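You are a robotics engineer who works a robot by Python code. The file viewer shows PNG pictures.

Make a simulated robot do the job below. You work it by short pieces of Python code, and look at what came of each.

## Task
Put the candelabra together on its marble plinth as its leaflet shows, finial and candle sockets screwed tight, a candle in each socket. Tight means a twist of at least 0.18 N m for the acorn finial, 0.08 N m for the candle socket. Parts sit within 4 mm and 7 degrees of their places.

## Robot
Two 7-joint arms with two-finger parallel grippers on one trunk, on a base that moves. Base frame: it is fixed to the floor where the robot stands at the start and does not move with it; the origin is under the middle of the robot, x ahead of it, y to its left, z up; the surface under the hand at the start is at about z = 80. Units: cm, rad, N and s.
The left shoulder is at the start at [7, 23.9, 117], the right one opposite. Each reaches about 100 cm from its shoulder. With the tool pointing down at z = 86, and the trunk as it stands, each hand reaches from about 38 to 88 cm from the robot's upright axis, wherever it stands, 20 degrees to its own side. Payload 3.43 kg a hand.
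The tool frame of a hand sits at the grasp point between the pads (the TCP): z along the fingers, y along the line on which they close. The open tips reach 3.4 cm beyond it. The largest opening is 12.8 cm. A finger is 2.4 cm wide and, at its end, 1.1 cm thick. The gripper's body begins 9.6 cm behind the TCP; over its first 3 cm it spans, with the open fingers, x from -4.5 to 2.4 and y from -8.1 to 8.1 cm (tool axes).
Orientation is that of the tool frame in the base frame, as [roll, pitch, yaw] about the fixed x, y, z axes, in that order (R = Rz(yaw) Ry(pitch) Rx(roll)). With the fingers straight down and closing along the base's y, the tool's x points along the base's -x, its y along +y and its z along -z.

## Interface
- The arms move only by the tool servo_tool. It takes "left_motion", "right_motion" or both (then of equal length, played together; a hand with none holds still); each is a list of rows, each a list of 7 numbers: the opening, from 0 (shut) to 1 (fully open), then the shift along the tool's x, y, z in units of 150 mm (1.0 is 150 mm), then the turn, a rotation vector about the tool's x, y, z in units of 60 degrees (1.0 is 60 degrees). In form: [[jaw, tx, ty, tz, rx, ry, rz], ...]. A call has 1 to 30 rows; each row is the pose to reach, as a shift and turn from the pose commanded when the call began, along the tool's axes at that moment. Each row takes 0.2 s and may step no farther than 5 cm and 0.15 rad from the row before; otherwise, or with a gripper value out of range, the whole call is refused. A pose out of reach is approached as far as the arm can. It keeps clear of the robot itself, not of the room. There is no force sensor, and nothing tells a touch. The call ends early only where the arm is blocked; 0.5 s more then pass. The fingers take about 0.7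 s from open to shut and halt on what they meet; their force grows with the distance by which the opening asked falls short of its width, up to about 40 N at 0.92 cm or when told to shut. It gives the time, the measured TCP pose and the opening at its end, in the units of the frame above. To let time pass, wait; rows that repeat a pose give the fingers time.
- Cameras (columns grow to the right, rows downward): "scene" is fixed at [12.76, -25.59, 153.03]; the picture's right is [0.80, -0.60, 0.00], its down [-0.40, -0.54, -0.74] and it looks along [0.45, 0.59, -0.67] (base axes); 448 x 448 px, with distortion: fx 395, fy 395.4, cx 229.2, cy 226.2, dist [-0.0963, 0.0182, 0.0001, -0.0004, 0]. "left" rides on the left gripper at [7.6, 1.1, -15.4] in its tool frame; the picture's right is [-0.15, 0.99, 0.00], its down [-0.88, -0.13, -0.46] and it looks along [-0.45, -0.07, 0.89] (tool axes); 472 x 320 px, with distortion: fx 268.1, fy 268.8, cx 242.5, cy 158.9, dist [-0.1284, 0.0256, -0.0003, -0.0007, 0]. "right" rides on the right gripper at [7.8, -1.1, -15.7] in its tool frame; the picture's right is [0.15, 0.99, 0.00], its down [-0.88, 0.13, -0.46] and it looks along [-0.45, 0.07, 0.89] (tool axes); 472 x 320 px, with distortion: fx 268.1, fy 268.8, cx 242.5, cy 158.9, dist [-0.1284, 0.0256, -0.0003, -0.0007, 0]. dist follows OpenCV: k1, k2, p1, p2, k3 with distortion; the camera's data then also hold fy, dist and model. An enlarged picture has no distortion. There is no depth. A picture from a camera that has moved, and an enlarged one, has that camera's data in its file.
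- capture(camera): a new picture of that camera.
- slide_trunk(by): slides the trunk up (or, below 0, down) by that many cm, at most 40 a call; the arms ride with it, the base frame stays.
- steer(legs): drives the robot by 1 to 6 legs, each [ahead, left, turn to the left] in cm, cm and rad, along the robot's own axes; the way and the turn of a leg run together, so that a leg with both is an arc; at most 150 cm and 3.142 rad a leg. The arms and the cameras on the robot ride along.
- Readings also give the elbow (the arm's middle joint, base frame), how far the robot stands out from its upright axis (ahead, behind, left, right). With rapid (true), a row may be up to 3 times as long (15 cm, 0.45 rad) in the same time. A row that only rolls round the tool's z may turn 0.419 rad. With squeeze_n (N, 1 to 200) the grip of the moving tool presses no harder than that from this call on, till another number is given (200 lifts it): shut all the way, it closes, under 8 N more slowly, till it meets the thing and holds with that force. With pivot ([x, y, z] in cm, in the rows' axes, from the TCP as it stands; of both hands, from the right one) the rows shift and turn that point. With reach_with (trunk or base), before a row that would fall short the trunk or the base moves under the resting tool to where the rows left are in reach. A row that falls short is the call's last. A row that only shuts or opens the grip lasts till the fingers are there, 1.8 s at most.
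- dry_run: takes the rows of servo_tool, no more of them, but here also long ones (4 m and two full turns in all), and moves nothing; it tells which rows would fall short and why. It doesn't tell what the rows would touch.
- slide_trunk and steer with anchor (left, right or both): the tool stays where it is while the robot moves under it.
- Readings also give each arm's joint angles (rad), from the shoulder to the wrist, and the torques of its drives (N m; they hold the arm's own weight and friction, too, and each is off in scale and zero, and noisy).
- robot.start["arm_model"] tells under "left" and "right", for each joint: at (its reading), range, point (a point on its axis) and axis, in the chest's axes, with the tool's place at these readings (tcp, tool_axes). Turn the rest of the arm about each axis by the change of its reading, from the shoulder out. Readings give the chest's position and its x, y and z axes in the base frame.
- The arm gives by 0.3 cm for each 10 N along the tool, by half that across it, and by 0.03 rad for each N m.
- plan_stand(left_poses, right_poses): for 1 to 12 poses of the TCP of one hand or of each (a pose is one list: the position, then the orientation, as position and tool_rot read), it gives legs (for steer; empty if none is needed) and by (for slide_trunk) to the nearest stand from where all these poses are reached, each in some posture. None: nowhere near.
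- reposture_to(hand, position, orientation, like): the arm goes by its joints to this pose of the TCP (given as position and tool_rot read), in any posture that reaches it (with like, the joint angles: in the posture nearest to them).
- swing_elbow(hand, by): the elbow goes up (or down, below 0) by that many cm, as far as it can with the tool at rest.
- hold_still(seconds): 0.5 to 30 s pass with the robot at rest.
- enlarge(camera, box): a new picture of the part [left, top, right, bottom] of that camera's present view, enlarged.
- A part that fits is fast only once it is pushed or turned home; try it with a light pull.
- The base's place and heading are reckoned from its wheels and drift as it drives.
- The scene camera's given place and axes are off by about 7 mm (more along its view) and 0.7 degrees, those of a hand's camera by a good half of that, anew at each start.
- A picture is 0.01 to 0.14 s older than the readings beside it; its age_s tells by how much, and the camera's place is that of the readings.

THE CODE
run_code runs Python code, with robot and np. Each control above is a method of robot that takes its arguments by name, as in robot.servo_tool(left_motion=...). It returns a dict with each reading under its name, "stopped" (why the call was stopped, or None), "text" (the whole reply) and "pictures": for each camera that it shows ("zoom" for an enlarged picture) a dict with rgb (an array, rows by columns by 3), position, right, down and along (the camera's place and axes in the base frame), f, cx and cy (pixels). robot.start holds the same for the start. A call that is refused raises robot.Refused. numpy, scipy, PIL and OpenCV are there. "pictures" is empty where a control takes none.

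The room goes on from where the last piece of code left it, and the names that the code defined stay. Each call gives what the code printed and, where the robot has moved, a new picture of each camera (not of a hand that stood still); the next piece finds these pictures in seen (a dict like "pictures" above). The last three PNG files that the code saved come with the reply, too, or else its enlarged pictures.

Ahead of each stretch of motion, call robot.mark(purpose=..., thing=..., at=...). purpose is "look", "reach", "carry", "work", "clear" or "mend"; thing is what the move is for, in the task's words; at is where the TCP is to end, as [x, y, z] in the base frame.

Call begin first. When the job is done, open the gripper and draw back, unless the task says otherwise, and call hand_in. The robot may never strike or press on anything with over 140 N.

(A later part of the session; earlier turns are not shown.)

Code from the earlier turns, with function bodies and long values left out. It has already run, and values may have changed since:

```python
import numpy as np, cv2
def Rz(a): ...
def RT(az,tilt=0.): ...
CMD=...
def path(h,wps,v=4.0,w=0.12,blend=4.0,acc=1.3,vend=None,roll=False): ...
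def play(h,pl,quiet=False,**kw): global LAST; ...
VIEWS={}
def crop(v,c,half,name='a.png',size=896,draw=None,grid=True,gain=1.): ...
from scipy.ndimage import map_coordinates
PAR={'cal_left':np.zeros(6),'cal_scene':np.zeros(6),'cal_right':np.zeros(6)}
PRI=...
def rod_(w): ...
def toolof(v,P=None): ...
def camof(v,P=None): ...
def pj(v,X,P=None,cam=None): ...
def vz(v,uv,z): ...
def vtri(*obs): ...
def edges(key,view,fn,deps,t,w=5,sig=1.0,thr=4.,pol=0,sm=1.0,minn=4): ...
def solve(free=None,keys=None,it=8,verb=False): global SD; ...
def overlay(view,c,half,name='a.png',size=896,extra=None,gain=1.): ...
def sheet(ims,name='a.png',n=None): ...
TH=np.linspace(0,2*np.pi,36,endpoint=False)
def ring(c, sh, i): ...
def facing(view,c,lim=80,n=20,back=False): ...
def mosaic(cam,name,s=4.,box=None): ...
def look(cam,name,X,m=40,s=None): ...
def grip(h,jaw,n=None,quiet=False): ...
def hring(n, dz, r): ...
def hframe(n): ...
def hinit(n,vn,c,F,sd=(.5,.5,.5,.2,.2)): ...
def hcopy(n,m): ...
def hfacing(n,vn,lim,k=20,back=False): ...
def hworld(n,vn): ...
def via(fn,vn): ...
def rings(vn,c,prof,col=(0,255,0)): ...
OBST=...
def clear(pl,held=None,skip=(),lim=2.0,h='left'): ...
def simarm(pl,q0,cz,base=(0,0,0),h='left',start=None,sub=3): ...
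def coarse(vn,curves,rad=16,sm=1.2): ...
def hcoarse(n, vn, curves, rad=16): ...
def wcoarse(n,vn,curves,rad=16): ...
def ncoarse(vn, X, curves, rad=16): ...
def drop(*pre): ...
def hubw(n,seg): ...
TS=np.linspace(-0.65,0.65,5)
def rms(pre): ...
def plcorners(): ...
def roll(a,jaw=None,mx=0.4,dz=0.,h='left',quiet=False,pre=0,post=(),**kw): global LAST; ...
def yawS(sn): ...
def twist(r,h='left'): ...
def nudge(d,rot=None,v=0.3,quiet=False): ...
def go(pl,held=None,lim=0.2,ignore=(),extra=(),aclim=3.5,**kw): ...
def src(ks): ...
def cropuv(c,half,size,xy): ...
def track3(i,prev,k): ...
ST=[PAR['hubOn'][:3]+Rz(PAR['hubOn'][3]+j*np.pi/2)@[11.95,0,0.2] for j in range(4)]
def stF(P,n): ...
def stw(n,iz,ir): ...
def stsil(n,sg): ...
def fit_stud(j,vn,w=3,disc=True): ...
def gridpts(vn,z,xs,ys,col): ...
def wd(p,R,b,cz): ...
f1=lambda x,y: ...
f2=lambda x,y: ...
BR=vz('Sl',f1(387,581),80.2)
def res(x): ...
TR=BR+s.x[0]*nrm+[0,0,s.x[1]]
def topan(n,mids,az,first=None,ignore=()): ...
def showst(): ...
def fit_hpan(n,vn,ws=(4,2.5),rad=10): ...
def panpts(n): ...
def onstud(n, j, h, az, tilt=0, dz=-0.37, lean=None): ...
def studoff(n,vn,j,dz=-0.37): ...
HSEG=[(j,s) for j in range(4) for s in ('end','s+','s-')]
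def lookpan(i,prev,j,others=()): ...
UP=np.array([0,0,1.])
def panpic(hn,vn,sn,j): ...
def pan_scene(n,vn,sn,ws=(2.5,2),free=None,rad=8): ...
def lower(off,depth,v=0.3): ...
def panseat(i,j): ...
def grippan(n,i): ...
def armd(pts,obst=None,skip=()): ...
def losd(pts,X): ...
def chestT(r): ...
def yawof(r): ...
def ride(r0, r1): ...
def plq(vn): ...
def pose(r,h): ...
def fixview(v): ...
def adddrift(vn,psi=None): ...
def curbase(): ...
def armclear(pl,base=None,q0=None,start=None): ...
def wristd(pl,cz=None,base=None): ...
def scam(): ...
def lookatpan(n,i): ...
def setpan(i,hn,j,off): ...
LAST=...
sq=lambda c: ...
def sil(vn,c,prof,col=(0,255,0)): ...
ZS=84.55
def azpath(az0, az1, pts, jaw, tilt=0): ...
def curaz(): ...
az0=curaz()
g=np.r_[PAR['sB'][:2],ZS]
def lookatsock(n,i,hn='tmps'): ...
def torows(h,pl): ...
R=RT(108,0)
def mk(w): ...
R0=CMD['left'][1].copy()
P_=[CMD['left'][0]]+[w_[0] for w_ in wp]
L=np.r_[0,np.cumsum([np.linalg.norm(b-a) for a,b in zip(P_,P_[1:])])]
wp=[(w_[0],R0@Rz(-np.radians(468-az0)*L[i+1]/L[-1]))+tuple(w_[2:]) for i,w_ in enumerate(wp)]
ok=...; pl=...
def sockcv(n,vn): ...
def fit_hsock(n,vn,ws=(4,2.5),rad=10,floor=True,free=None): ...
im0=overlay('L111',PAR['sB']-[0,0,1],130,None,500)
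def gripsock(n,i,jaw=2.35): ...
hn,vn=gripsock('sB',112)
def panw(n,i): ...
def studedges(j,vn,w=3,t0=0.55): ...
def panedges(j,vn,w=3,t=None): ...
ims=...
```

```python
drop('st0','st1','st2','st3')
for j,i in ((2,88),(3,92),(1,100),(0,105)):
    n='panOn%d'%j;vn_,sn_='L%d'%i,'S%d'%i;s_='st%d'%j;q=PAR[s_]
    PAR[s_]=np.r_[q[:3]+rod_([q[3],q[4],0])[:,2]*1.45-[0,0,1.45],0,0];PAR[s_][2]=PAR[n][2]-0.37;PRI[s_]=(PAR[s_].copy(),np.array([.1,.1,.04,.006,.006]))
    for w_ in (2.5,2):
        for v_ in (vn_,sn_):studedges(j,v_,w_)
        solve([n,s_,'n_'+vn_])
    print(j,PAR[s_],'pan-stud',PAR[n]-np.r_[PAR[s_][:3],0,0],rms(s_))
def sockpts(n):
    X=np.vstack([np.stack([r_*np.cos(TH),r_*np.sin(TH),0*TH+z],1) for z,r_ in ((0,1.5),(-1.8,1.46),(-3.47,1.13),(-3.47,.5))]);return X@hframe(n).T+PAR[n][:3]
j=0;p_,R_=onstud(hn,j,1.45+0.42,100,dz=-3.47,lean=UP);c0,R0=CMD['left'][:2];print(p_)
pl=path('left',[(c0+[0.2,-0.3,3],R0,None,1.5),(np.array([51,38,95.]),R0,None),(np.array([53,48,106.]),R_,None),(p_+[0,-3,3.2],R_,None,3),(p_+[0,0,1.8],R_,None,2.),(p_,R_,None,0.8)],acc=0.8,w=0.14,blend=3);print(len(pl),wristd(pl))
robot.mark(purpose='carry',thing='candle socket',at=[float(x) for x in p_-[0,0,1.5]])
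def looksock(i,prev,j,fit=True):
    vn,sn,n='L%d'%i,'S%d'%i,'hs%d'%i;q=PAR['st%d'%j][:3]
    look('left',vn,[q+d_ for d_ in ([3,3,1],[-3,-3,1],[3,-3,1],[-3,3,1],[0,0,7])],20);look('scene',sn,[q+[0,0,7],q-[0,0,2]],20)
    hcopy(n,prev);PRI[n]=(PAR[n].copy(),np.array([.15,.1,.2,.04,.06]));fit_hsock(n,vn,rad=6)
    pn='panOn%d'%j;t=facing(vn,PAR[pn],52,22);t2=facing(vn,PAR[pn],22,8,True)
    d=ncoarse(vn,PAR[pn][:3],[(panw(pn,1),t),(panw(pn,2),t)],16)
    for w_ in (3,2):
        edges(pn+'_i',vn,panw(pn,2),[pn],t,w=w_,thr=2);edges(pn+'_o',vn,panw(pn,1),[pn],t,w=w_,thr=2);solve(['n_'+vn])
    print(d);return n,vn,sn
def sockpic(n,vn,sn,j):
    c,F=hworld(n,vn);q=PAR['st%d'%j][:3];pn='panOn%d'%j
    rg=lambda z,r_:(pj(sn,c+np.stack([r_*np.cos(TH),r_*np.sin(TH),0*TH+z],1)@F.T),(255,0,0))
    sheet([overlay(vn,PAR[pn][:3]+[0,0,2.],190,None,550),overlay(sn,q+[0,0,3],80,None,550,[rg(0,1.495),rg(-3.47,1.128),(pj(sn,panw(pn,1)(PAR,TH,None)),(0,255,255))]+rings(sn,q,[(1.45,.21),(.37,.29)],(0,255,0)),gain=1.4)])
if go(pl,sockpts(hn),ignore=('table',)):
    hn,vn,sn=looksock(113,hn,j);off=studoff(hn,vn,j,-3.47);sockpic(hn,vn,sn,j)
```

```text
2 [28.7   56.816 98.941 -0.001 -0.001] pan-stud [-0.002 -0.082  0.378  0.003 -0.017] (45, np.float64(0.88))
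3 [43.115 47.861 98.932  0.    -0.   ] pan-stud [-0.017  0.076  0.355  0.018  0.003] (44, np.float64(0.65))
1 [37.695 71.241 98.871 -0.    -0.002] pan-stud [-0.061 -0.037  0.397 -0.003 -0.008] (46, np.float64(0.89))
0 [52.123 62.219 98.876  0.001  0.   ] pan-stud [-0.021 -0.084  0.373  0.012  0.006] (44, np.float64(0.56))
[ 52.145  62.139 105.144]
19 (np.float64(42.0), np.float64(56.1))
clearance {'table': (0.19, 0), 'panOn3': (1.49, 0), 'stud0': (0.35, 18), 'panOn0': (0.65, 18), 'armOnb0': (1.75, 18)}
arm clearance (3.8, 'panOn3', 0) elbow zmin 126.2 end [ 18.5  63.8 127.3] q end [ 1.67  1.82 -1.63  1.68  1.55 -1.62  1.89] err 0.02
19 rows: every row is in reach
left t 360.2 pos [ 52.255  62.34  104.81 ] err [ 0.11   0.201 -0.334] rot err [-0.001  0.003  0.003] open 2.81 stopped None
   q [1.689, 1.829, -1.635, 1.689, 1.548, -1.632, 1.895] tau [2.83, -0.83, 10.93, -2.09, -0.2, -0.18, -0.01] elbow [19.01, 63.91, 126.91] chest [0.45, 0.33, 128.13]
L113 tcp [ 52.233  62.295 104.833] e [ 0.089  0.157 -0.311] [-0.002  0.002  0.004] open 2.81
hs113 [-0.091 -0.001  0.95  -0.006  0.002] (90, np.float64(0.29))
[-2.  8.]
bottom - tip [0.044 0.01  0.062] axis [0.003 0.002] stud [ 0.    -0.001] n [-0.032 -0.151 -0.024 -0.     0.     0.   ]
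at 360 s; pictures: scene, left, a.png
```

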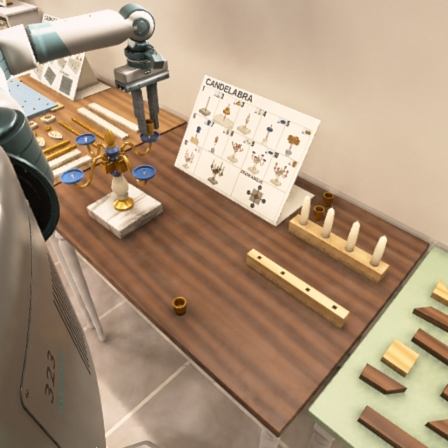

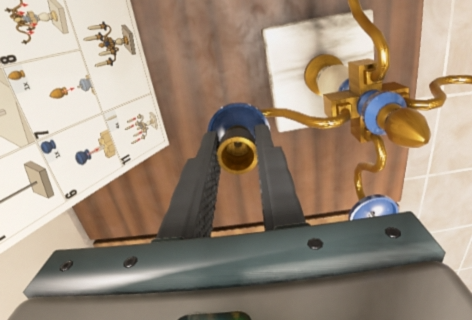

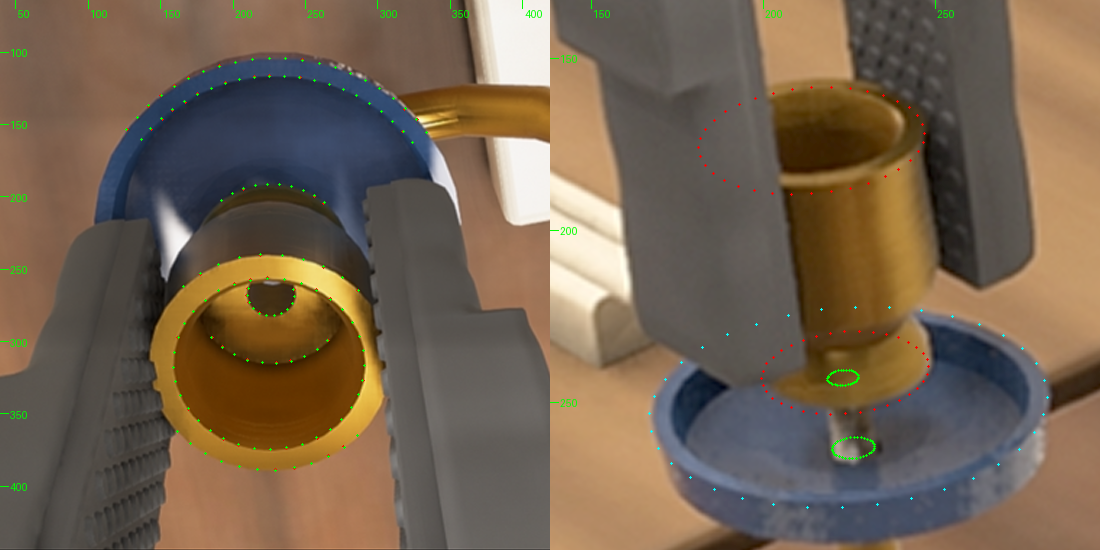

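```python
def sock_scene(n,vn,sn,free=None,rad=6):
    drop(n+'_s');c,F=hworld(n,vn);tp,tR=toolof(VIEWS[vn]);cam=camof(sn)[0];d=F.T@(cam-c);a=np.arctan2(d[1],d[0])
    def vis(fn,t):
        X=fn(PAR,t,None);ok=[]
        for x in X:
            L=(np.linspace(x,x+8*(cam-x)/np.linalg.norm(cam-x),40)-tp)@tR;o=VIEWS[vn]['open']/2
            ok.append(not np.any((abs(L[:,0])<1.4)&(abs(L[:,1])>o+0.1)&(abs(L[:,1])<o+np.where(L[:,2]>0.4,1.3,2.1))&(L[:,2]<3.55)))
        return t[np.array(ok)]
    cv={'so':(via(hring(n,0.,('sockS',1)),vn),a+np.radians(np.linspace(-180,175,48))),'si':(via(hring(n,0.,('sockS',3)),vn),a+np.radians(np.linspace(-80,80,16)))}
    if c[2]-3.47>100.0:cv['sf']=(via(hring(n,('sockS',6),('sockS',7)),vn),a+np.radians(np.linspace(-80,80,16)))
    cv={k_:(fn,vis(fn,t)) for k_,(fn,t) in cv.items()};cv={k_:v_ for k_,v_ in cv.items() if len(v_[1])>=3}
    dd=coarse(sn,list(cv.values()),rad);u=pj(sn,c)[0];J=np.stack([(pj(sn,c+0.01*e_)[0]-u)/0.01 for e_ in np.eye(3)],1);PAR['n_'+vn][:3]+=np.linalg.pinv(J)@dd
    for w_ in (2.5,2):
        for k_,(fn,t) in cv.items():edges(n+'_'+k_,sn,fn,[n,'n_'+vn],t,w=w_,thr=1.5,minn=3)
        solve(free or ['n_'+vn])
    return dd,rms(n+'_s')
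print(sock_scene(hn,vn,sn));off=studoff(hn,vn,j,-3.47)
robot.mark(purpose='work',thing='candle socket',at=[52.1,62.2,103.8])
c0=CMD['left'][0].copy();print(c0)
play('left',path('left',[(c0+[0.0,0.06,-0.31-off[2]-0.35],None,None,0.25)],acc=0.3))
hn,vn,sn=looksock(114,hn,j);print(sock_scene(hn,vn,sn));off=studoff(hn,vn,j,-3.47);sockpic(hn,vn,sn,j)
```

```text
(array([ 0., -2.]), (52, np.float64(0.49)))
bottom - tip [ 0.047 -0.024  0.193] axis [0.004 0.002] stud [ 0.    -0.001] n [-0.029 -0.184  0.106 -0.001  0.     0.   ]
[ 52.145  62.139 105.144]
left t 361.4 pos [ 52.346  62.281 104.1  ] err [ 0.201  0.082 -0.191] rot err [-0.003  0.005  0.003] open 2.81 stopped None
   q [1.681, 1.827, -1.651, 1.688, 1.548, -1.609, 1.897] tau [3.14, -2.07, 11.29, -2.17, -0.36, 0.1, -0.01] elbow [19.02, 63.9, 126.85] chest [0.43, 0.32, 128.13]
L114 tcp [ 52.226  62.273 104.03 ] e [ 0.082  0.074 -0.261] [-0.003  0.006  0.004] open 2.81
hs114 [-0.088 -0.006  0.942 -0.009  0.008] (90, np.float64(0.25))
[-3. 10.]
(array([ 0., -2.]), (39, np.float64(0.3)))
bottom - tip [-0.01  -0.076 -0.645] axis [0.013 0.004] stud [ 0.    -0.001] n [-0.046 -0.205  0.063 -0.     0.     0.   ]
at 361 s; pictures: scene, left, a.png
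```

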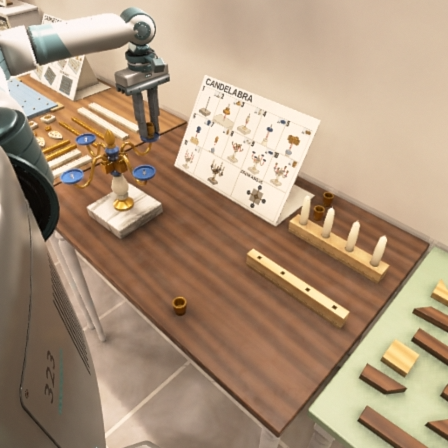

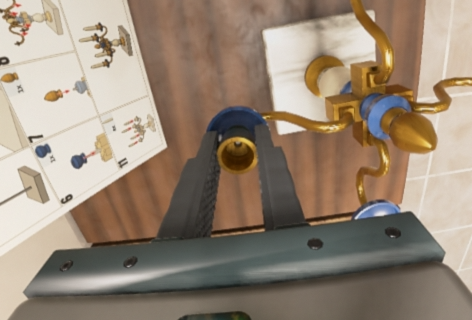

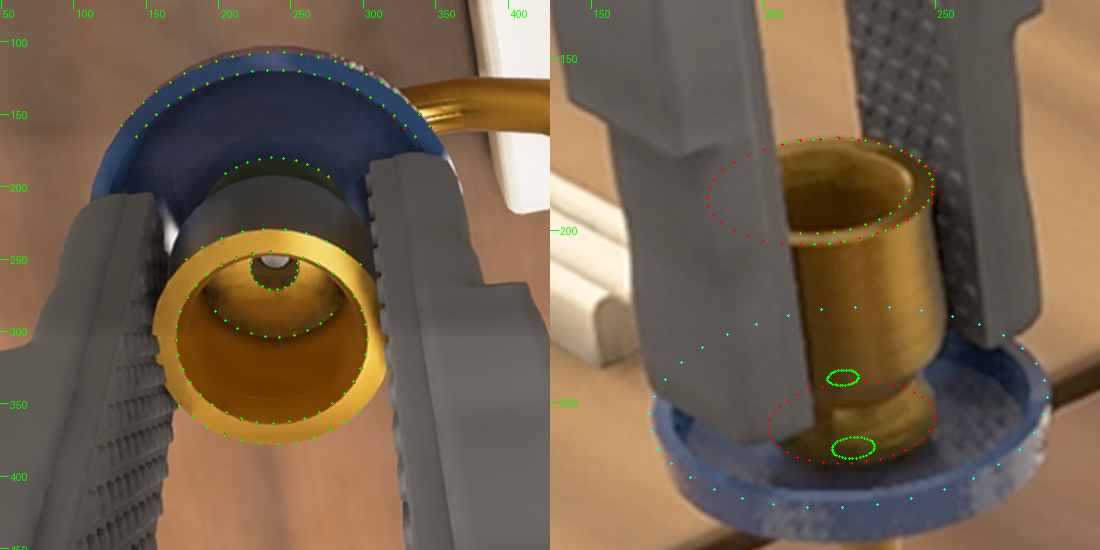

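```python
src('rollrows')
robot.mark(purpose='work',thing='candle socket',at=[52.1,62.2,103.7])
a=LAST['left_joint angles'][6]+2.85
r=roll(a,2.45,dz=0.22);print(twist(r))
def sockz(i,j,pic=True,ret=False):
    # height of the socket on stud j from the scene camera alone (it stands on the stud's axis)
    sn='S%d'%i;q=PAR['st%d'%j][:3];n='so%d'%i;look('scene',sn,[q+[0,0,7],q-[0,0,2]],20);cam=camof(sn)[0]
    tp,tR=pose(LAST,'left');o=LAST['left_opening']/2
    def vis(X):
        ok=[]
        for x in X:
            L=(np.linspace(x,x+8*(cam-x)/np.linalg.norm(cam-x),40)-tp)@tR
            ok.append(not np.any((abs(L[:,0])<1.45)&(abs(L[:,1])>o)&(abs(L[:,1])<o+np.where(L[:,2]>0.4,1.4,2.2))&(L[:,2]<3.6)))
        return np.array(ok)
    PAR[n]=q+[0,0,0.37+3.47+0.2];PRI[n]=(PAR[n].copy(),np.array([.04,.04,1.]))
    cv=[(ring(n,'sockS',0),TH),(ring(n,'sockS',1),TH)];cv=[(fn,t[vis(fn(PAR,t,None))]) for fn,t in cv]
    pn='panOn%d'%j;tpn=facing(sn,PAR[pn],85,20);tpn=tpn[vis(panw(pn,2)(PAR,tpn,None))]
    dp=coarse(sn,[(panw(pn,2),tpn),(panw(pn,1),tpn)],5) if len(tpn)>4 else None
    if len(cv[0][1])<6:print('socket rim hidden; pan shift px',dp);return None
    d=coarse(sn,cv,8);PAR[n]=PAR[n]+[0,0,d[1]/(pj(sn,PAR[n]+[0,0,1])[0]-pj(sn,PAR[n])[0])[1]]
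    for w_ in (2.5,2):
        for k_,(fn,t) in enumerate(cv):edges(n+'_%d'%k_,sn,fn,[n],t,w=w_,thr=1.5,minn=3)
        solve([n])
    gap=PAR[n][2]-3.47-PAR[pn][2];print('gap above pan %.3f'%gap,'xy',PAR[n][:2]-q[:2],rms(n+'_'),'pan shift px',dp)
    if pic:return overlay(sn,q+[0,0,2.5],75,'a.png' if not ret else None,500,[(pj(sn,panw(pn,1)(PAR,TH,None)),(0,255,255))],gain=1.4)
sockz(115,0)
```

```text
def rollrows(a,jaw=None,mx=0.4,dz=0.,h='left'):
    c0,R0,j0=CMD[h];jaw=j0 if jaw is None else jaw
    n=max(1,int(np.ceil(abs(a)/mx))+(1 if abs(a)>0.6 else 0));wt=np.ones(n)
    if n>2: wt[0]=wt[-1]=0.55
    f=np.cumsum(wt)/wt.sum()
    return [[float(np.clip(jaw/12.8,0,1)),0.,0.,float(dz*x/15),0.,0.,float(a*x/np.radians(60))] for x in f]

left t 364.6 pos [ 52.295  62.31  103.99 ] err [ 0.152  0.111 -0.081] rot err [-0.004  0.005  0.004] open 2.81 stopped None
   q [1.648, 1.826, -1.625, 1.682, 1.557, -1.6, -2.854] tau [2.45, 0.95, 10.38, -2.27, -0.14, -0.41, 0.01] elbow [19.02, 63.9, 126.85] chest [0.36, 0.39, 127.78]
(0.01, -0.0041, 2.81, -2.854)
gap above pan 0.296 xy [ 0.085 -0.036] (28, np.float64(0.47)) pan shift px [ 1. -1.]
at 365 s; pictures: scene, left, a.png
```

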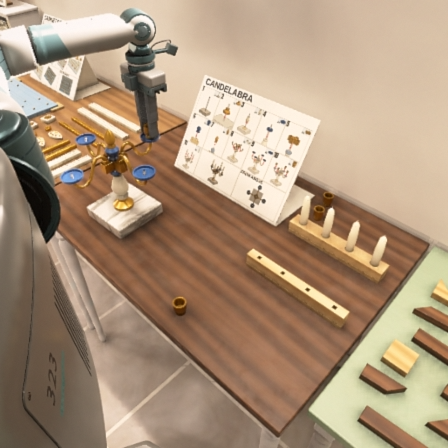

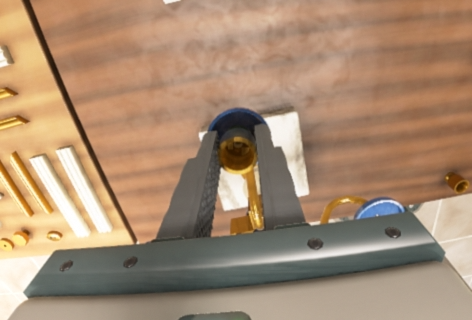

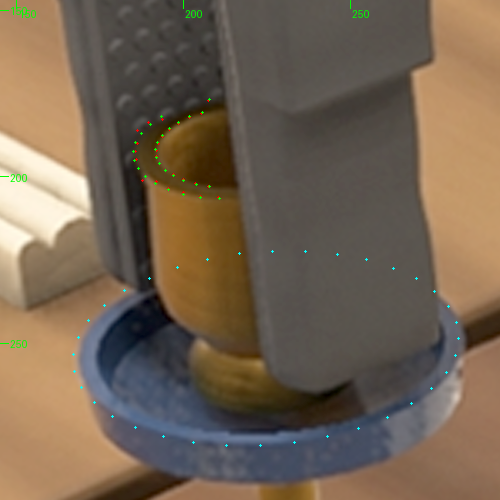

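```python
def windback(i,j,jaw=4.1,q7=2.82):
    a=q7-LAST['left_joint angles'][6];r=roll(-a,jaw,pre=2,quiet=True)
    vn,n='L%d'%i,'hs%d'%i;q=PAR['st%d'%j][:3]
    look('left',vn,[q+d_ for d_ in ([3,3,1],[-3,-3,1],[3,-3,1],[-3,3,1],[0,0,5])],15)
    hinit(n,vn,q+[0,0,4.0],np.eye(3),(.4,.4,.4,.02,.02));fit_hsock(n,vn,rad=20,floor=False)
    # the stud's tip in the bore gives the height
    return n,vn
hn,vn=windback(116,0)
im=sockz(116,0,ret=True);sheet([overlay(vn,PAR['st0'][:3]+[0,0,3],170,None,500)]+([im] if im is not None else []))
```

```text
L116 tcp [ 52.238  62.349 103.928] e [ 0.094  0.15  -0.143] [-0.006  0.004  0.001] open 4.1
hs116 [-0.054 -0.012  0.889 -0.004  0.013] (58, np.float64(0.13))
socket rim hidden; pan shift px [ 1. -1.]
at 369 s; pictures: scene, left, a.png
```

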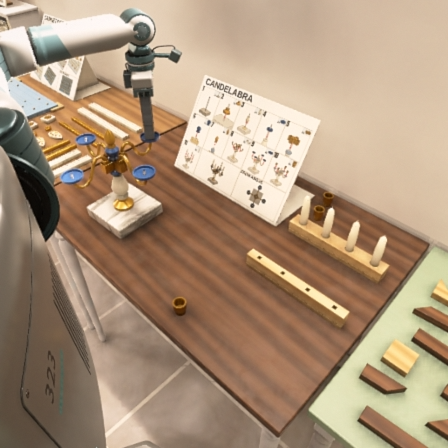

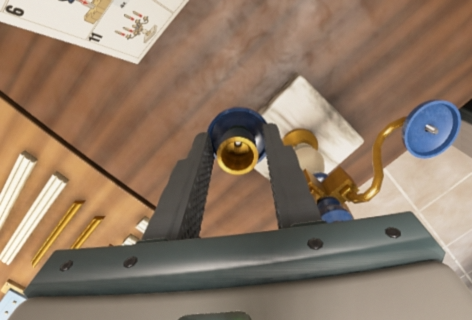

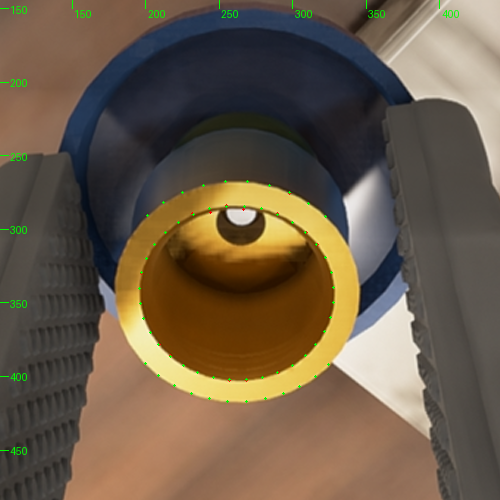

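```python
def tipdepth(n,vn,pic=False):
    # how far the stud's tip lies under the cup's floor
    fit_hsock(n,vn,rad=0,floor=True,ws=(3,2))
    k_=n+'d';best=(-1,None);v=VIEWS[vn];im=cv2.GaussianBlur(v['rgb'].astype(np.float32).min(2),(0,0),0.8);t=hfacing(n,vn,45,9,True)
    ds=np.arange(0.0,1.3,0.005);sc=[]
    for d_ in ds:
        s_=[]
        for r_ in (0.19,0.235):
            u=pj(v,hring(n,PAR['sockS'][4]-d_,r_)(PAR,t,v));s_.append(map_coordinates(im,[u[:,1],u[:,0]],order=1).mean())
        sc.append(s_[0]-s_[1])
    sc=np.array(sc);d_=ds[sc.argmax()];print('tip under floor %.3f (contrast %.0f) -> gap about %.3f'%(d_,sc.max(),d_-0.21))
    if pic:return overlay(vn,hworld(n,vn)[0]-[0,0,2.2],40,None,350,[(pj(vn,hring(n,PAR['sockS'][4]-d_,0.212)(PAR,TH,v)),(255,0,0))])
    return d_
ims=[tipdepth('hs114','L114',True),tipdepth('hs116','L116',True)]
def stroke(jaw=2.5,a=None,dz=None):
    a=LAST['left_joint angles'][6]+2.85 if a is None else a
    r=roll(a,jaw,dz=0.1*a/2/np.pi if dz is None else dz,pre=2,quiet=True);print('twist',twist(r),'z err',round(float(pose(r,'left')[0][2]-CMD['left'][0][2]),2));return r
stroke()
def lookin(i,j):
    vn,n='L%d'%i,'hs%d'%i;q=PAR['st%d'%j][:3]
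    look('left',vn,[q+d_ for d_ in ([3,3,1],[-3,-3,1],[3,-3,1],[-3,3,1],[0,0,5])],15)
    hinit(n,vn,q+[0,0,4.0],np.eye(3),(.4,.4,.4,.02,.02));fit_hsock(n,vn,rad=20,floor=False);return n,vn
hn,vn=lookin(117,0);ims.append(tipdepth(hn,vn,True));sheet(ims)
```

```text
hs114 [-0.085 -0.007  0.936 -0.009  0.008] (129, np.float64(0.25))
tip under floor 0.530 (contrast 65) -> gap about 0.320
hs116 [-0.06  -0.013  0.904 -0.004  0.018] (90, np.float64(0.14))
tip under floor 0.455 (contrast 126) -> gap about 0.245
twist (-0.03, 0.0029, 2.8, -2.857) z err -0.22
L117 tcp [ 52.174  62.451 103.808] e [ 0.031  0.252 -0.173] [-0.007  0.011 -0.002] open 2.8
hs117 [-0.007  0.003  0.832 -0.003 -0.   ] (58, np.float64(0.35))
hs117 [-0.054 -0.004  0.936 -0.002  0.018] (90, np.float64(0.48))
tip under floor 0.950 (contrast 10) -> gap about 0.740
at 373 s; pictures: scene, left, a.png
```

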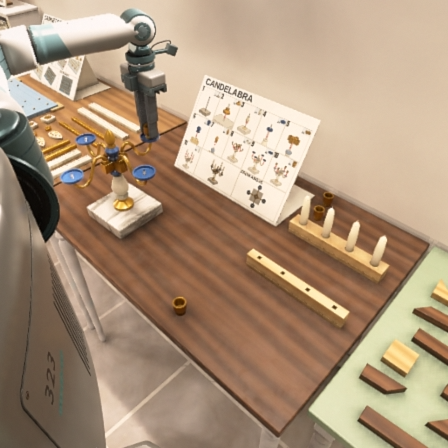

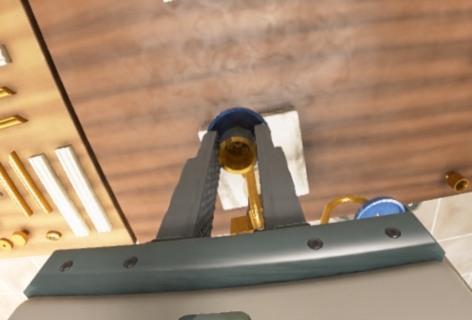

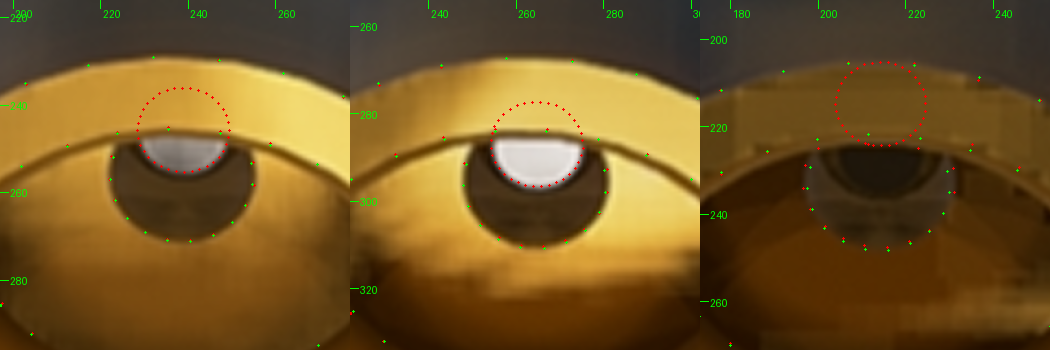

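```python
def recentre(n,thr=0.09):
    o=PAR[n][:2]
    if np.hypot(*o)>thr:
        d=CMD['left'][1]@np.r_[0.8*o,0];print('recentre',d);nudge(d,quiet=True)
hn,vn=windback(118,0);im1=tipdepth(hn,vn,True);recentre(hn)
stroke()
hn,vn=lookin(119,0);im2=tipdepth(hn,vn,True);im=sockz(119,0,ret=True);sheet([im1,im2,im])
```

```text
L118 tcp [ 52.253  62.33  103.763] e [ 0.11   0.131 -0.218] [-0.002  0.002  0.002] open 4.14
hs118 [-0.101  0.079  0.874 -0.005  0.015] (58, np.float64(0.13))
hs118 [-0.101  0.079  0.874 -0.007  0.016] (90, np.float64(0.17))
tip under floor 0.360 (contrast 128) -> gap about 0.150
recentre [-0.101 -0.021  0.   ]
twist (0.03, -0.0011, 2.82, -2.85) z err -0.18
L119 tcp [ 52.188  62.371 103.648] e [ 0.146  0.192 -0.243] [-0.003  0.004  0.002] open 2.82
hs119 [ 0.088  0.006  0.782 -0.    -0.01 ] (58, np.float64(0.4))
hs119 [ 0.052 -0.001  0.867  0.001  0.014] (86, np.float64(0.53))
tip under floor 1.000 (contrast 5) -> gap about 0.790
gap above pan 0.137 xy [ 0.067 -0.028] (27, np.float64(0.61)) pan shift px [ 0. -2.]
at 383 s; pictures: scene, a.png
```

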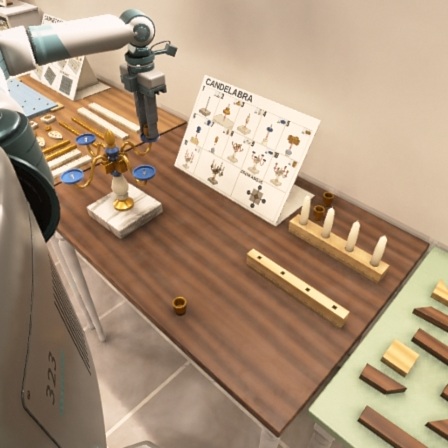

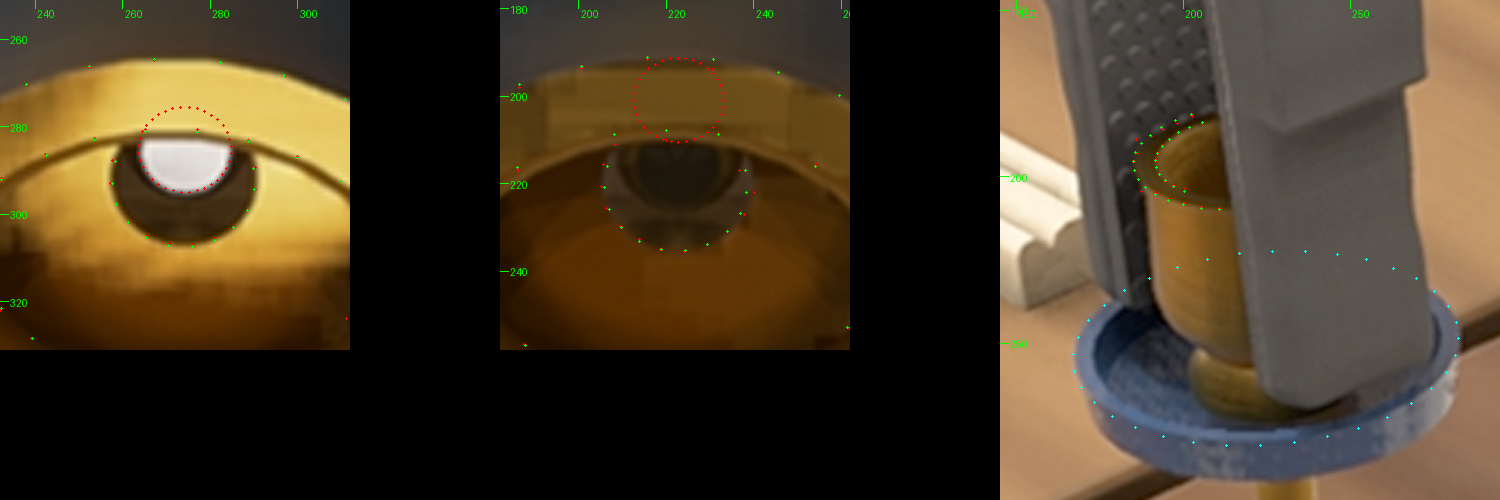

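```python
hn,vn=windback(120,0);im1=tipdepth(hn,vn,True);recentre(hn,0.13)
def tighten(steps,jaw=2.5,thr=0.11,first=True):
    for i_,a in enumerate(steps):
        a=min(a,LAST['left_joint angles'][6]+2.88)
        if a<0.1:return False
        r=roll(a,jaw,pre=2 if (first and i_==0) else 0,quiet=True);t=twist(r);print(round(a,2),t)
        if t[0]<-thr or r['stopped']:return True
    return False
print(tighten([1.6,1.4,1.4,1.4]))
print([robot.capture(camera='left').get('left_joint torques') for _ in range(3)])
sheet([im1])
```

```text
L120 tcp [ 52.178  62.429 103.721] e [ 0.136  0.25  -0.17 ] [-0.005  0.004  0.002] open 4.12
hs120 [ 0.04   0.015  0.845 -0.003  0.013] (58, np.float64(0.19))
hs120 [ 0.037  0.014  0.852 -0.003  0.017] (89, np.float64(0.22))
tip under floor 0.260 (contrast 135) -> gap about 0.050
1.6 (0.0, 0.0018, 2.84, 1.216)
1.4 (-0.1, -0.0041, 2.73, -0.178)
1.4 (-0.21, -0.0041, 2.8, -1.576)
True
[None, None, None]
at 393 s; pictures: scene, left, a.png
```

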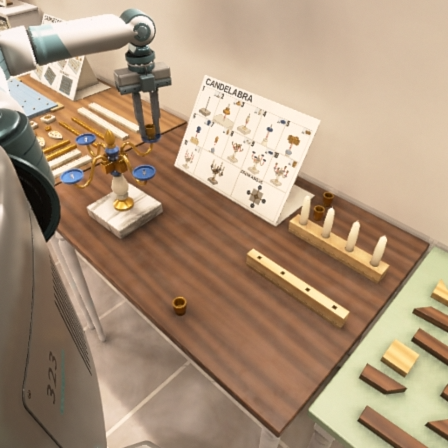

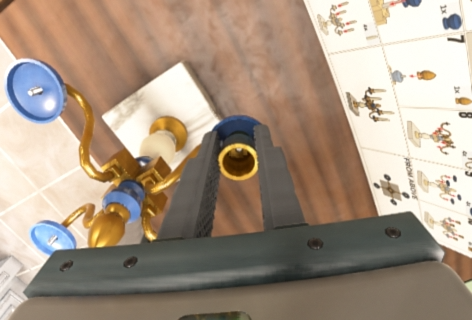

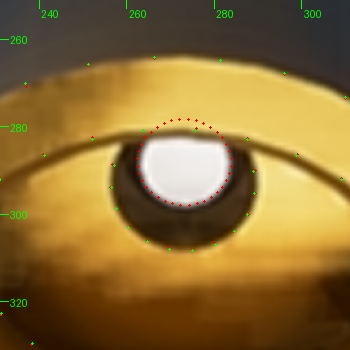

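```python
hn,vn=lookin(121,0);im0=overlay(vn,PAR['st0'][:3]+[0,0,3],190,None,450)
robot.mark(purpose='clear',thing='candle socket',at=[52.1,62.2,103.8])
r=grip('left',4.6)
hn,vn=lookin(122,0);tipdepth(hn,vn)
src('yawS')
look('scene','S122',list(plcorners())+ST+[x+[0,0,9] for x in ST],20);print(yawS('S122'))
dr_=[(pj('S122',panw('panOn%d'%j_,1)(PAR,TH,None)),(0,255,0)) for j_ in range(4)]+[(pj('S122',hubw('hubOn',s)(PAR,TS,None)),(0,255,255)) for s in HSEG]
sheet([im0]+[crop('S122',pj('S122',PAR['st%d'%j_][:3]+[0,0,1.5])[0],80,None,450,dr_,gain=1.3) for j_ in range(4)]+[crop('S122',pj('S122',PAR['hubOn'][:3])[0],100,None,450,dr_,gain=1.3)],n=3)
```

```text
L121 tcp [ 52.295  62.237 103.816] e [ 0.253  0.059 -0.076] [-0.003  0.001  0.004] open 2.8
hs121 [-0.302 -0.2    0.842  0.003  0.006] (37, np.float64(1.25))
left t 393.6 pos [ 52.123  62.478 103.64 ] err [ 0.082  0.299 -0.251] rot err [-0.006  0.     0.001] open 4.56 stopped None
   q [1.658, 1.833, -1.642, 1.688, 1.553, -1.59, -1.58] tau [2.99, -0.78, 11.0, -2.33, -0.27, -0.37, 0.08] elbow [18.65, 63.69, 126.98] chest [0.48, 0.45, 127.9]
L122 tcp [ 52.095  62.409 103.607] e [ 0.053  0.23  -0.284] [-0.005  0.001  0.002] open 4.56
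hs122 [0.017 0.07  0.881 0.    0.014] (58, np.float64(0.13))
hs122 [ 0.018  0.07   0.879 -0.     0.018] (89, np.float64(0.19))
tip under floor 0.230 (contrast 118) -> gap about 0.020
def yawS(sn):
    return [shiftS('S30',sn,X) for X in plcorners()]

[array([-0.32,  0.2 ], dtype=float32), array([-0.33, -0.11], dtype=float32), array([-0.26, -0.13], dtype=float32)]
at 394 s; pictures: scene, left, a.png
```

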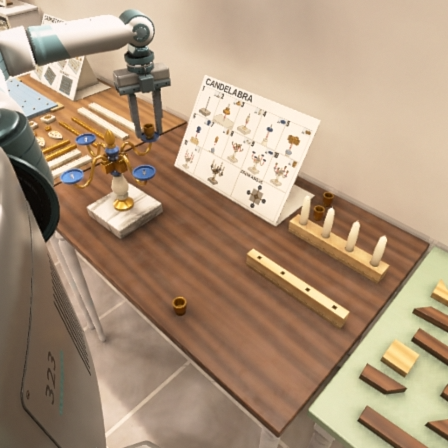

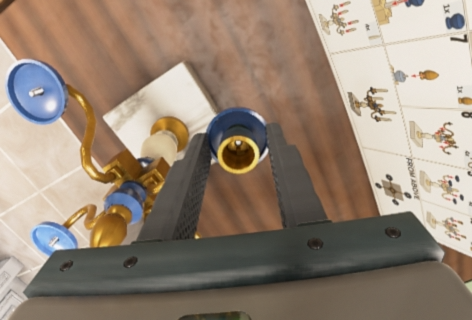

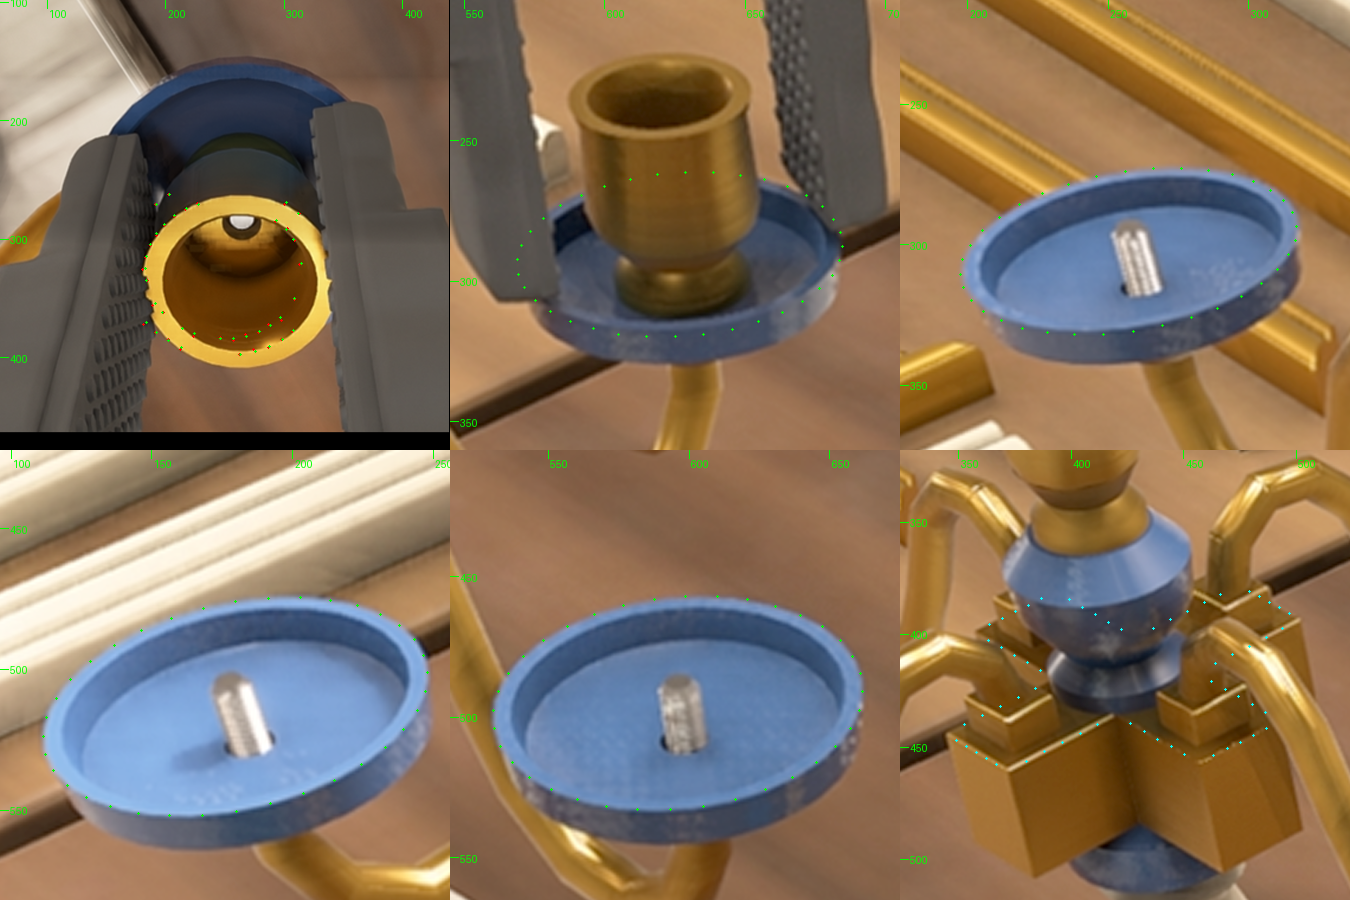

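```python
OBST['sockOn0']=('c',PAR['st0'][0],PAR['st0'][1],1.55,99,102.8)
uc=pj('Sc',np.array([78,14,86.]))[0];fs=lambda x,y:cropuv(uc,330,600,(x-600,y))
ul=pj('L109',np.array([77,19,88.]))[0];fl_=lambda x,y:cropuv(ul,260,330,(x-330,y-330))
tipsS=[fs(720,104),fs(845,169),fs(977,238),fs(1121,312)];tipsL=[fl_(443,414),fl_(548,518),fl_(643,610)]
for i in range(3):print(vtri(('Sc',tipsS[i]),('L109',tipsL[i])))
hR,wR=VIEWS['R106']['rgb'].shape[:2];fr=lambda x,y:cropuv((wR/2,hR/2),max(wR,hR)/2,700,(x,y))
print(vtri(('Sc',tipsS[0]),('R106',fr(537,285))),vtri(('Sc',tipsS[3]),('R106',fr(179,389))))
print([vz('Sc',fs(*xy),83.5) for xy in ((695,240),(811,305),(934,376),(1067,450))])
sheet([crop('Sc',pj('Sc',np.array([78.4,11.3,87.5]))[0],110,None,600,gain=1.1),crop('L109',pj('L109',np.array([77.1,18.1,88.]))[0],130,None,600)])
```

```text
(array([75.471, 24.934, 92.185]), array([0.041, 0.041]))
(array([76.767, 17.999, 92.107]), array([0.067, 0.067]))
(array([78.01 , 11.101, 92.139]), array([0.013, 0.013]))
(array([78.04 , 27.095, 89.777]), array([0.149, 0.149])) (array([82.124,  5.381, 89.63 ]), array([0.087, 0.087]))
[array([75.259, 24.736, 83.5  ]), array([76.529, 17.836, 83.5  ]), array([77.677, 10.916, 83.5  ]), array([78.971,  4.076, 83.5  ])]
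at 394 s; pictures: a.png
```

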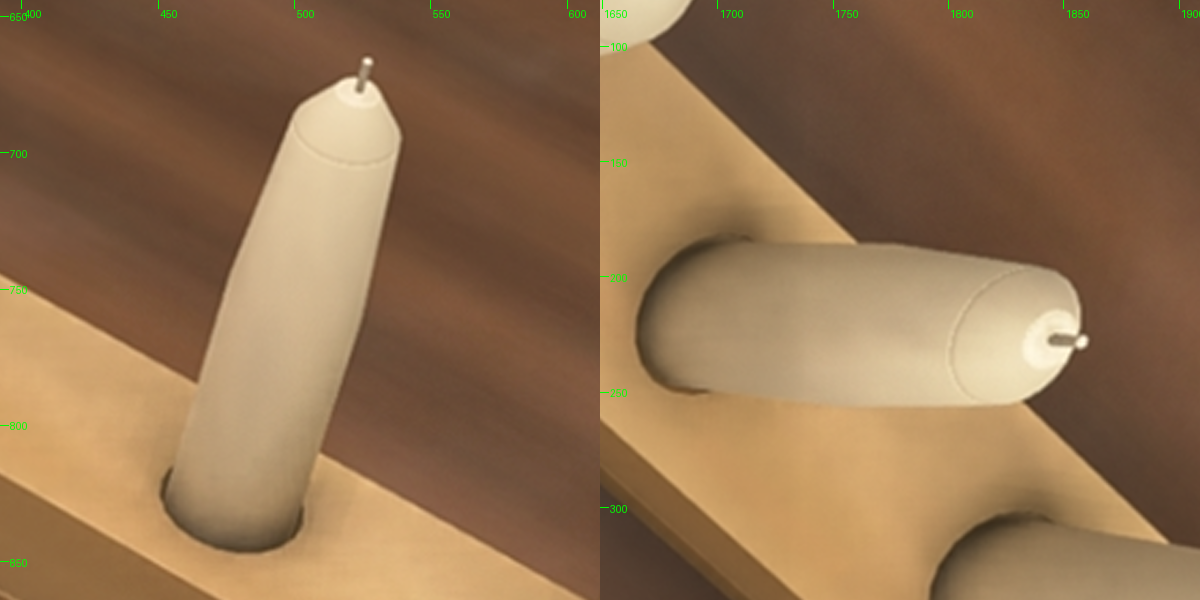

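```python
CAND=[np.array(x) for x in ([75.47,24.93,92.15],[76.77,18.0,92.15],[78.01,11.1,92.15],[79.24,4.2,92.15])]
del OBST['candles']
for i,c_ in enumerate(CAND):OBST['cand%d'%i]=('c',c_[0],c_[1],1.12,80,92.2);OBST['wick%d'%i]=('c',c_[0],c_[1],0.1,92,92.9)
OBST['rackC']=('b',77.37,14.56,1.9,14.2,0.177,80,83.5)
az0=curaz();print(az0)
def armclear(pl,base=None,q0=None,start=None):
    o=simarm(pl,LAST['left_joint angles'] if q0 is None else q0,LAST['chest position'][2],base or curbase(),start=start)
    d=[armd(x[2]) for x in o];i=int(np.argmin([x[0] for x in d]));E=np.array([x[2][3] for x in o])
    print('arm clearance',d[i],i,'elbow zmin',E[:,2].min().round(1),'end',E[-1].round(1),'q end',o[-1][0].round(2),'err',round(max(x[1] for x in o),2));return d[i][0],o
for az,tilt in ((100,0),(90,0),(110,0),(100,8)):
    g=np.r_[PAR['sD'][:2],ZS];R=RT(az,tilt);c0,R0=CMD['left'][:2];g=np.r_[PAR['sD'][:2],82.3]-2.25*R[:,2]
    wp=[(c0+[0,0,3.6],R0,4.6,2.0)]
    pts=[np.array(p_) for p_ in ([56,53,109.],[65,35,109.],[76,21,106.],g-13*R[:,2]+[0,-1.5,0])]
    for i,p_ in enumerate(pts):wp.append((p_,RT(az0+(az+360-az0)*[.2,.55,.87,1][i],tilt*[0,.3,.7,1][i]),4.6))
    pl=path('left',wp+[(g-5*R[:,2],R,4.6,2.5),(g,R,4.6,1.2)],acc=0.9,w=0.148,blend=2.5);print(az,tilt,len(pl),wristd(pl));clear(pl,lim=3.0);armclear(pl)
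```

```text
261.068919336719
100 0 36 (np.float64(52.1), np.float64(72.0))
clearance {'armOn0': (1.91, 0), 'armOnb0': (1.72, 0), 'stud0': (1.13, 0), 'panOn0': (0.6, 0), 'sockOn0': (0.67, 1), 'cand0': (1.95, 35), 'leaf7': (1.55, 35), 'leaf8': (1.54, 32), 'leaf6': (1.56, 35), 'sD': (0.76, 33), 'leaf5': (2.06, 32), 'rackC': (1.59, 35), 'sC': (1.46, 35), 'leaf4': (2.07, 35), 'table': (1.0, 35), 'wick0': (1.36, 35)}
arm clearance (2.1, 'leaf8') 35 elbow zmin 118.6 end [ 52.5  36.6 118.6] q end [ 1.3   0.72 -1.63  0.86  1.58 -1.25  2.17] err 0.02
90 0 35 (np.float64(52.1), np.float64(72.0))
clearance {'armOn0': (1.91, 0), 'armOnb0': (1.72, 0), 'stud0': (1.13, 0), 'panOn0': (0.6, 0), 'sockOn0': (0.67, 1), 'cand0': (1.95, 34), 'leaf7': (1.53, 34), 'leaf6': (1.27, 34), 'leaf8': (1.82, 34), 'leaf5': (1.5, 31), 'sD': (0.76, 32), 'rackC': (1.46, 34), 'sC': (1.5, 34), 'leaf4': (1.24, 34), 'table': (1.0, 34), 'wick0': (1.28, 34), 'leaf3': (2.35, 34)}
arm clearance (2.1, 'leaf8') 34 elbow zmin 118.6 end [ 52.5  36.6 118.6] q end [ 1.3   0.72 -1.63  0.86  1.58 -1.25  2.  ] err 0.02
110 0 37 (np.float64(52.1), np.float64(72.0))
clearance {'armOn0': (1.91, 0), 'armOnb0': (1.73, 0), 'stud0': (1.13, 0), 'panOn0': (0.6, 0), 'sockOn0': (0.67, 1), 'leaf8': (0.75, 36), 'cand0': (1.95, 36), 'leaf7': (1.0, 33), 'leaf6': (1.26, 36), 'sD': (0.76, 34), 'leaf5': (2.05, 34), 'rackC': (1.46, 36), 'sC': (1.59, 36), 'leaf4': (2.39, 36), 'table': (1.0, 36), 'wick0': (1.28, 36), 'cand1': (2.89, 36)}
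arm clearance (2.1, 'leaf8') 36 elbow zmin 118.6 end [ 52.5  36.6 118.6] q end [ 1.3   0.72 -1.63  0.86  1.58 -1.25  2.35] err 0.02
100 8 36 (np.float64(51.6), np.float64(72.5))
clearance {'armOn0': (1.91, 0), 'armOnb0': (1.72, 0), 'stud0': (1.13, 0), 'panOn0': (0.6, 0), 'sockOn0': (0.67, 1), 'cand0': (1.91, 35), 'sD': (0.75, 33), 'rackC': (1.52, 35), 'sC': (1.57, 35), 'table': (0.84, 35), 'wick0': (1.4, 35), 'cand1': (2.42, 35)}
arm clearance (4.9, 'leaf8') 35 elbow zmin 118.5 end [ 53.4  33.8 118.5] q end [ 1.31  0.65 -1.66  0.81  1.47 -1.33  2.23] err 0.02
at 394 s; pictures: none, as the robot has not moved
```

```python
az=100;g=np.r_[PAR['sD'][:2],ZS];R=RT(az,0);c0,R0=CMD['left'][:2]
wp=[(c0+[0,0,3.6],R0,4.6,2.0)]
pts=[np.array(p_) for p_ in ([56,53,109.],[65,35,109.],[76,21,106.],g+[0,-1.5,13])]
for i,p_ in enumerate(pts):wp.append((p_,RT(az0+(az+360-az0)*[.2,.55,.87,1][i],0),4.6))
pl=path('left',wp+[(g+[0,0,5.5],R,4.6,2.5)],acc=0.9,w=0.148,blend=2.5);print(len(pl))
robot.mark(purpose='reach',thing='candle socket',at=[float(x) for x in g])
if go(pl,aclim=3.0,lim=0.5,extra=[(g,R,4.6)]):
    vn=lookatsock('sD',123)
    v=mosaic('left','L124',2.,[60,0,472,260]);look('scene','S124',[TR,TR-[0,0,25],TR+[0,-14,14]],15)
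    dr_=lambda vn:[(pj(vn,np.linspace(BR,TR,30)),(0,255,255))]+rings(vn,PAR['sC'],[(0,1.5)])+rings(vn,PAR['sD'],[(0,1.5)])+sum([rings(vn,c_,[(0,.35)]) for c_ in CAND[:2]],[])
    h_,w_=v['rgb'].shape[:2]
    sheet([crop('L124',(w_/2,h_/2),w_/2,None,600,dr_('L124')),crop('S124',pj('S124',TR+[0,-5,-4])[0],330,None,600,dr_('S124'))])
```

```text
32
clearance {'armOn0': (1.91, 0), 'armOnb0': (1.72, 0), 'stud0': (1.13, 0), 'panOn0': (0.6, 0), 'sockOn0': (0.67, 1), 'leaf8': (1.54, 31)}
arm clearance (4.9, 'leaf8') 31 elbow zmin 121.6 end [ 52.4  38.3 121.6] q end [ 1.38  0.77 -1.63  0.95  1.57 -1.33  2.22] err 0.02
30 rows: every row is in reach
left t 400.8 pos [83.072 26.117 89.93 ] err [ 0.117 -0.105 -0.12 ] rot err [-0.005  0.002  0.002] open 4.56 stopped None
   q [1.382, 0.787, -1.637, 0.991, 1.573, -1.325, 2.244] tau [25.77, 5.44, 9.35, -1.98, -0.36, -0.16, 0.04] elbow [52.92, 38.77, 121.99] chest [0.6, 0.38, 128.07]
L123 tcp [83.05  26.152 89.887] e [ 0.095 -0.07  -0.163] [-0.005  0.001  0.004] open 4.56
tmps [-0.328 -0.211  6.386  0.     0.   ] (58, np.float64(0.08))
[83.193 26.477 83.499] [82.955 26.222 83.5  ]
L124 tcp [83.05  26.152 89.887] e [ 0.095 -0.07  -0.163] [-0.005  0.001  0.004] open 4.56
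at 401 s; pictures: scene, left, a.png
```

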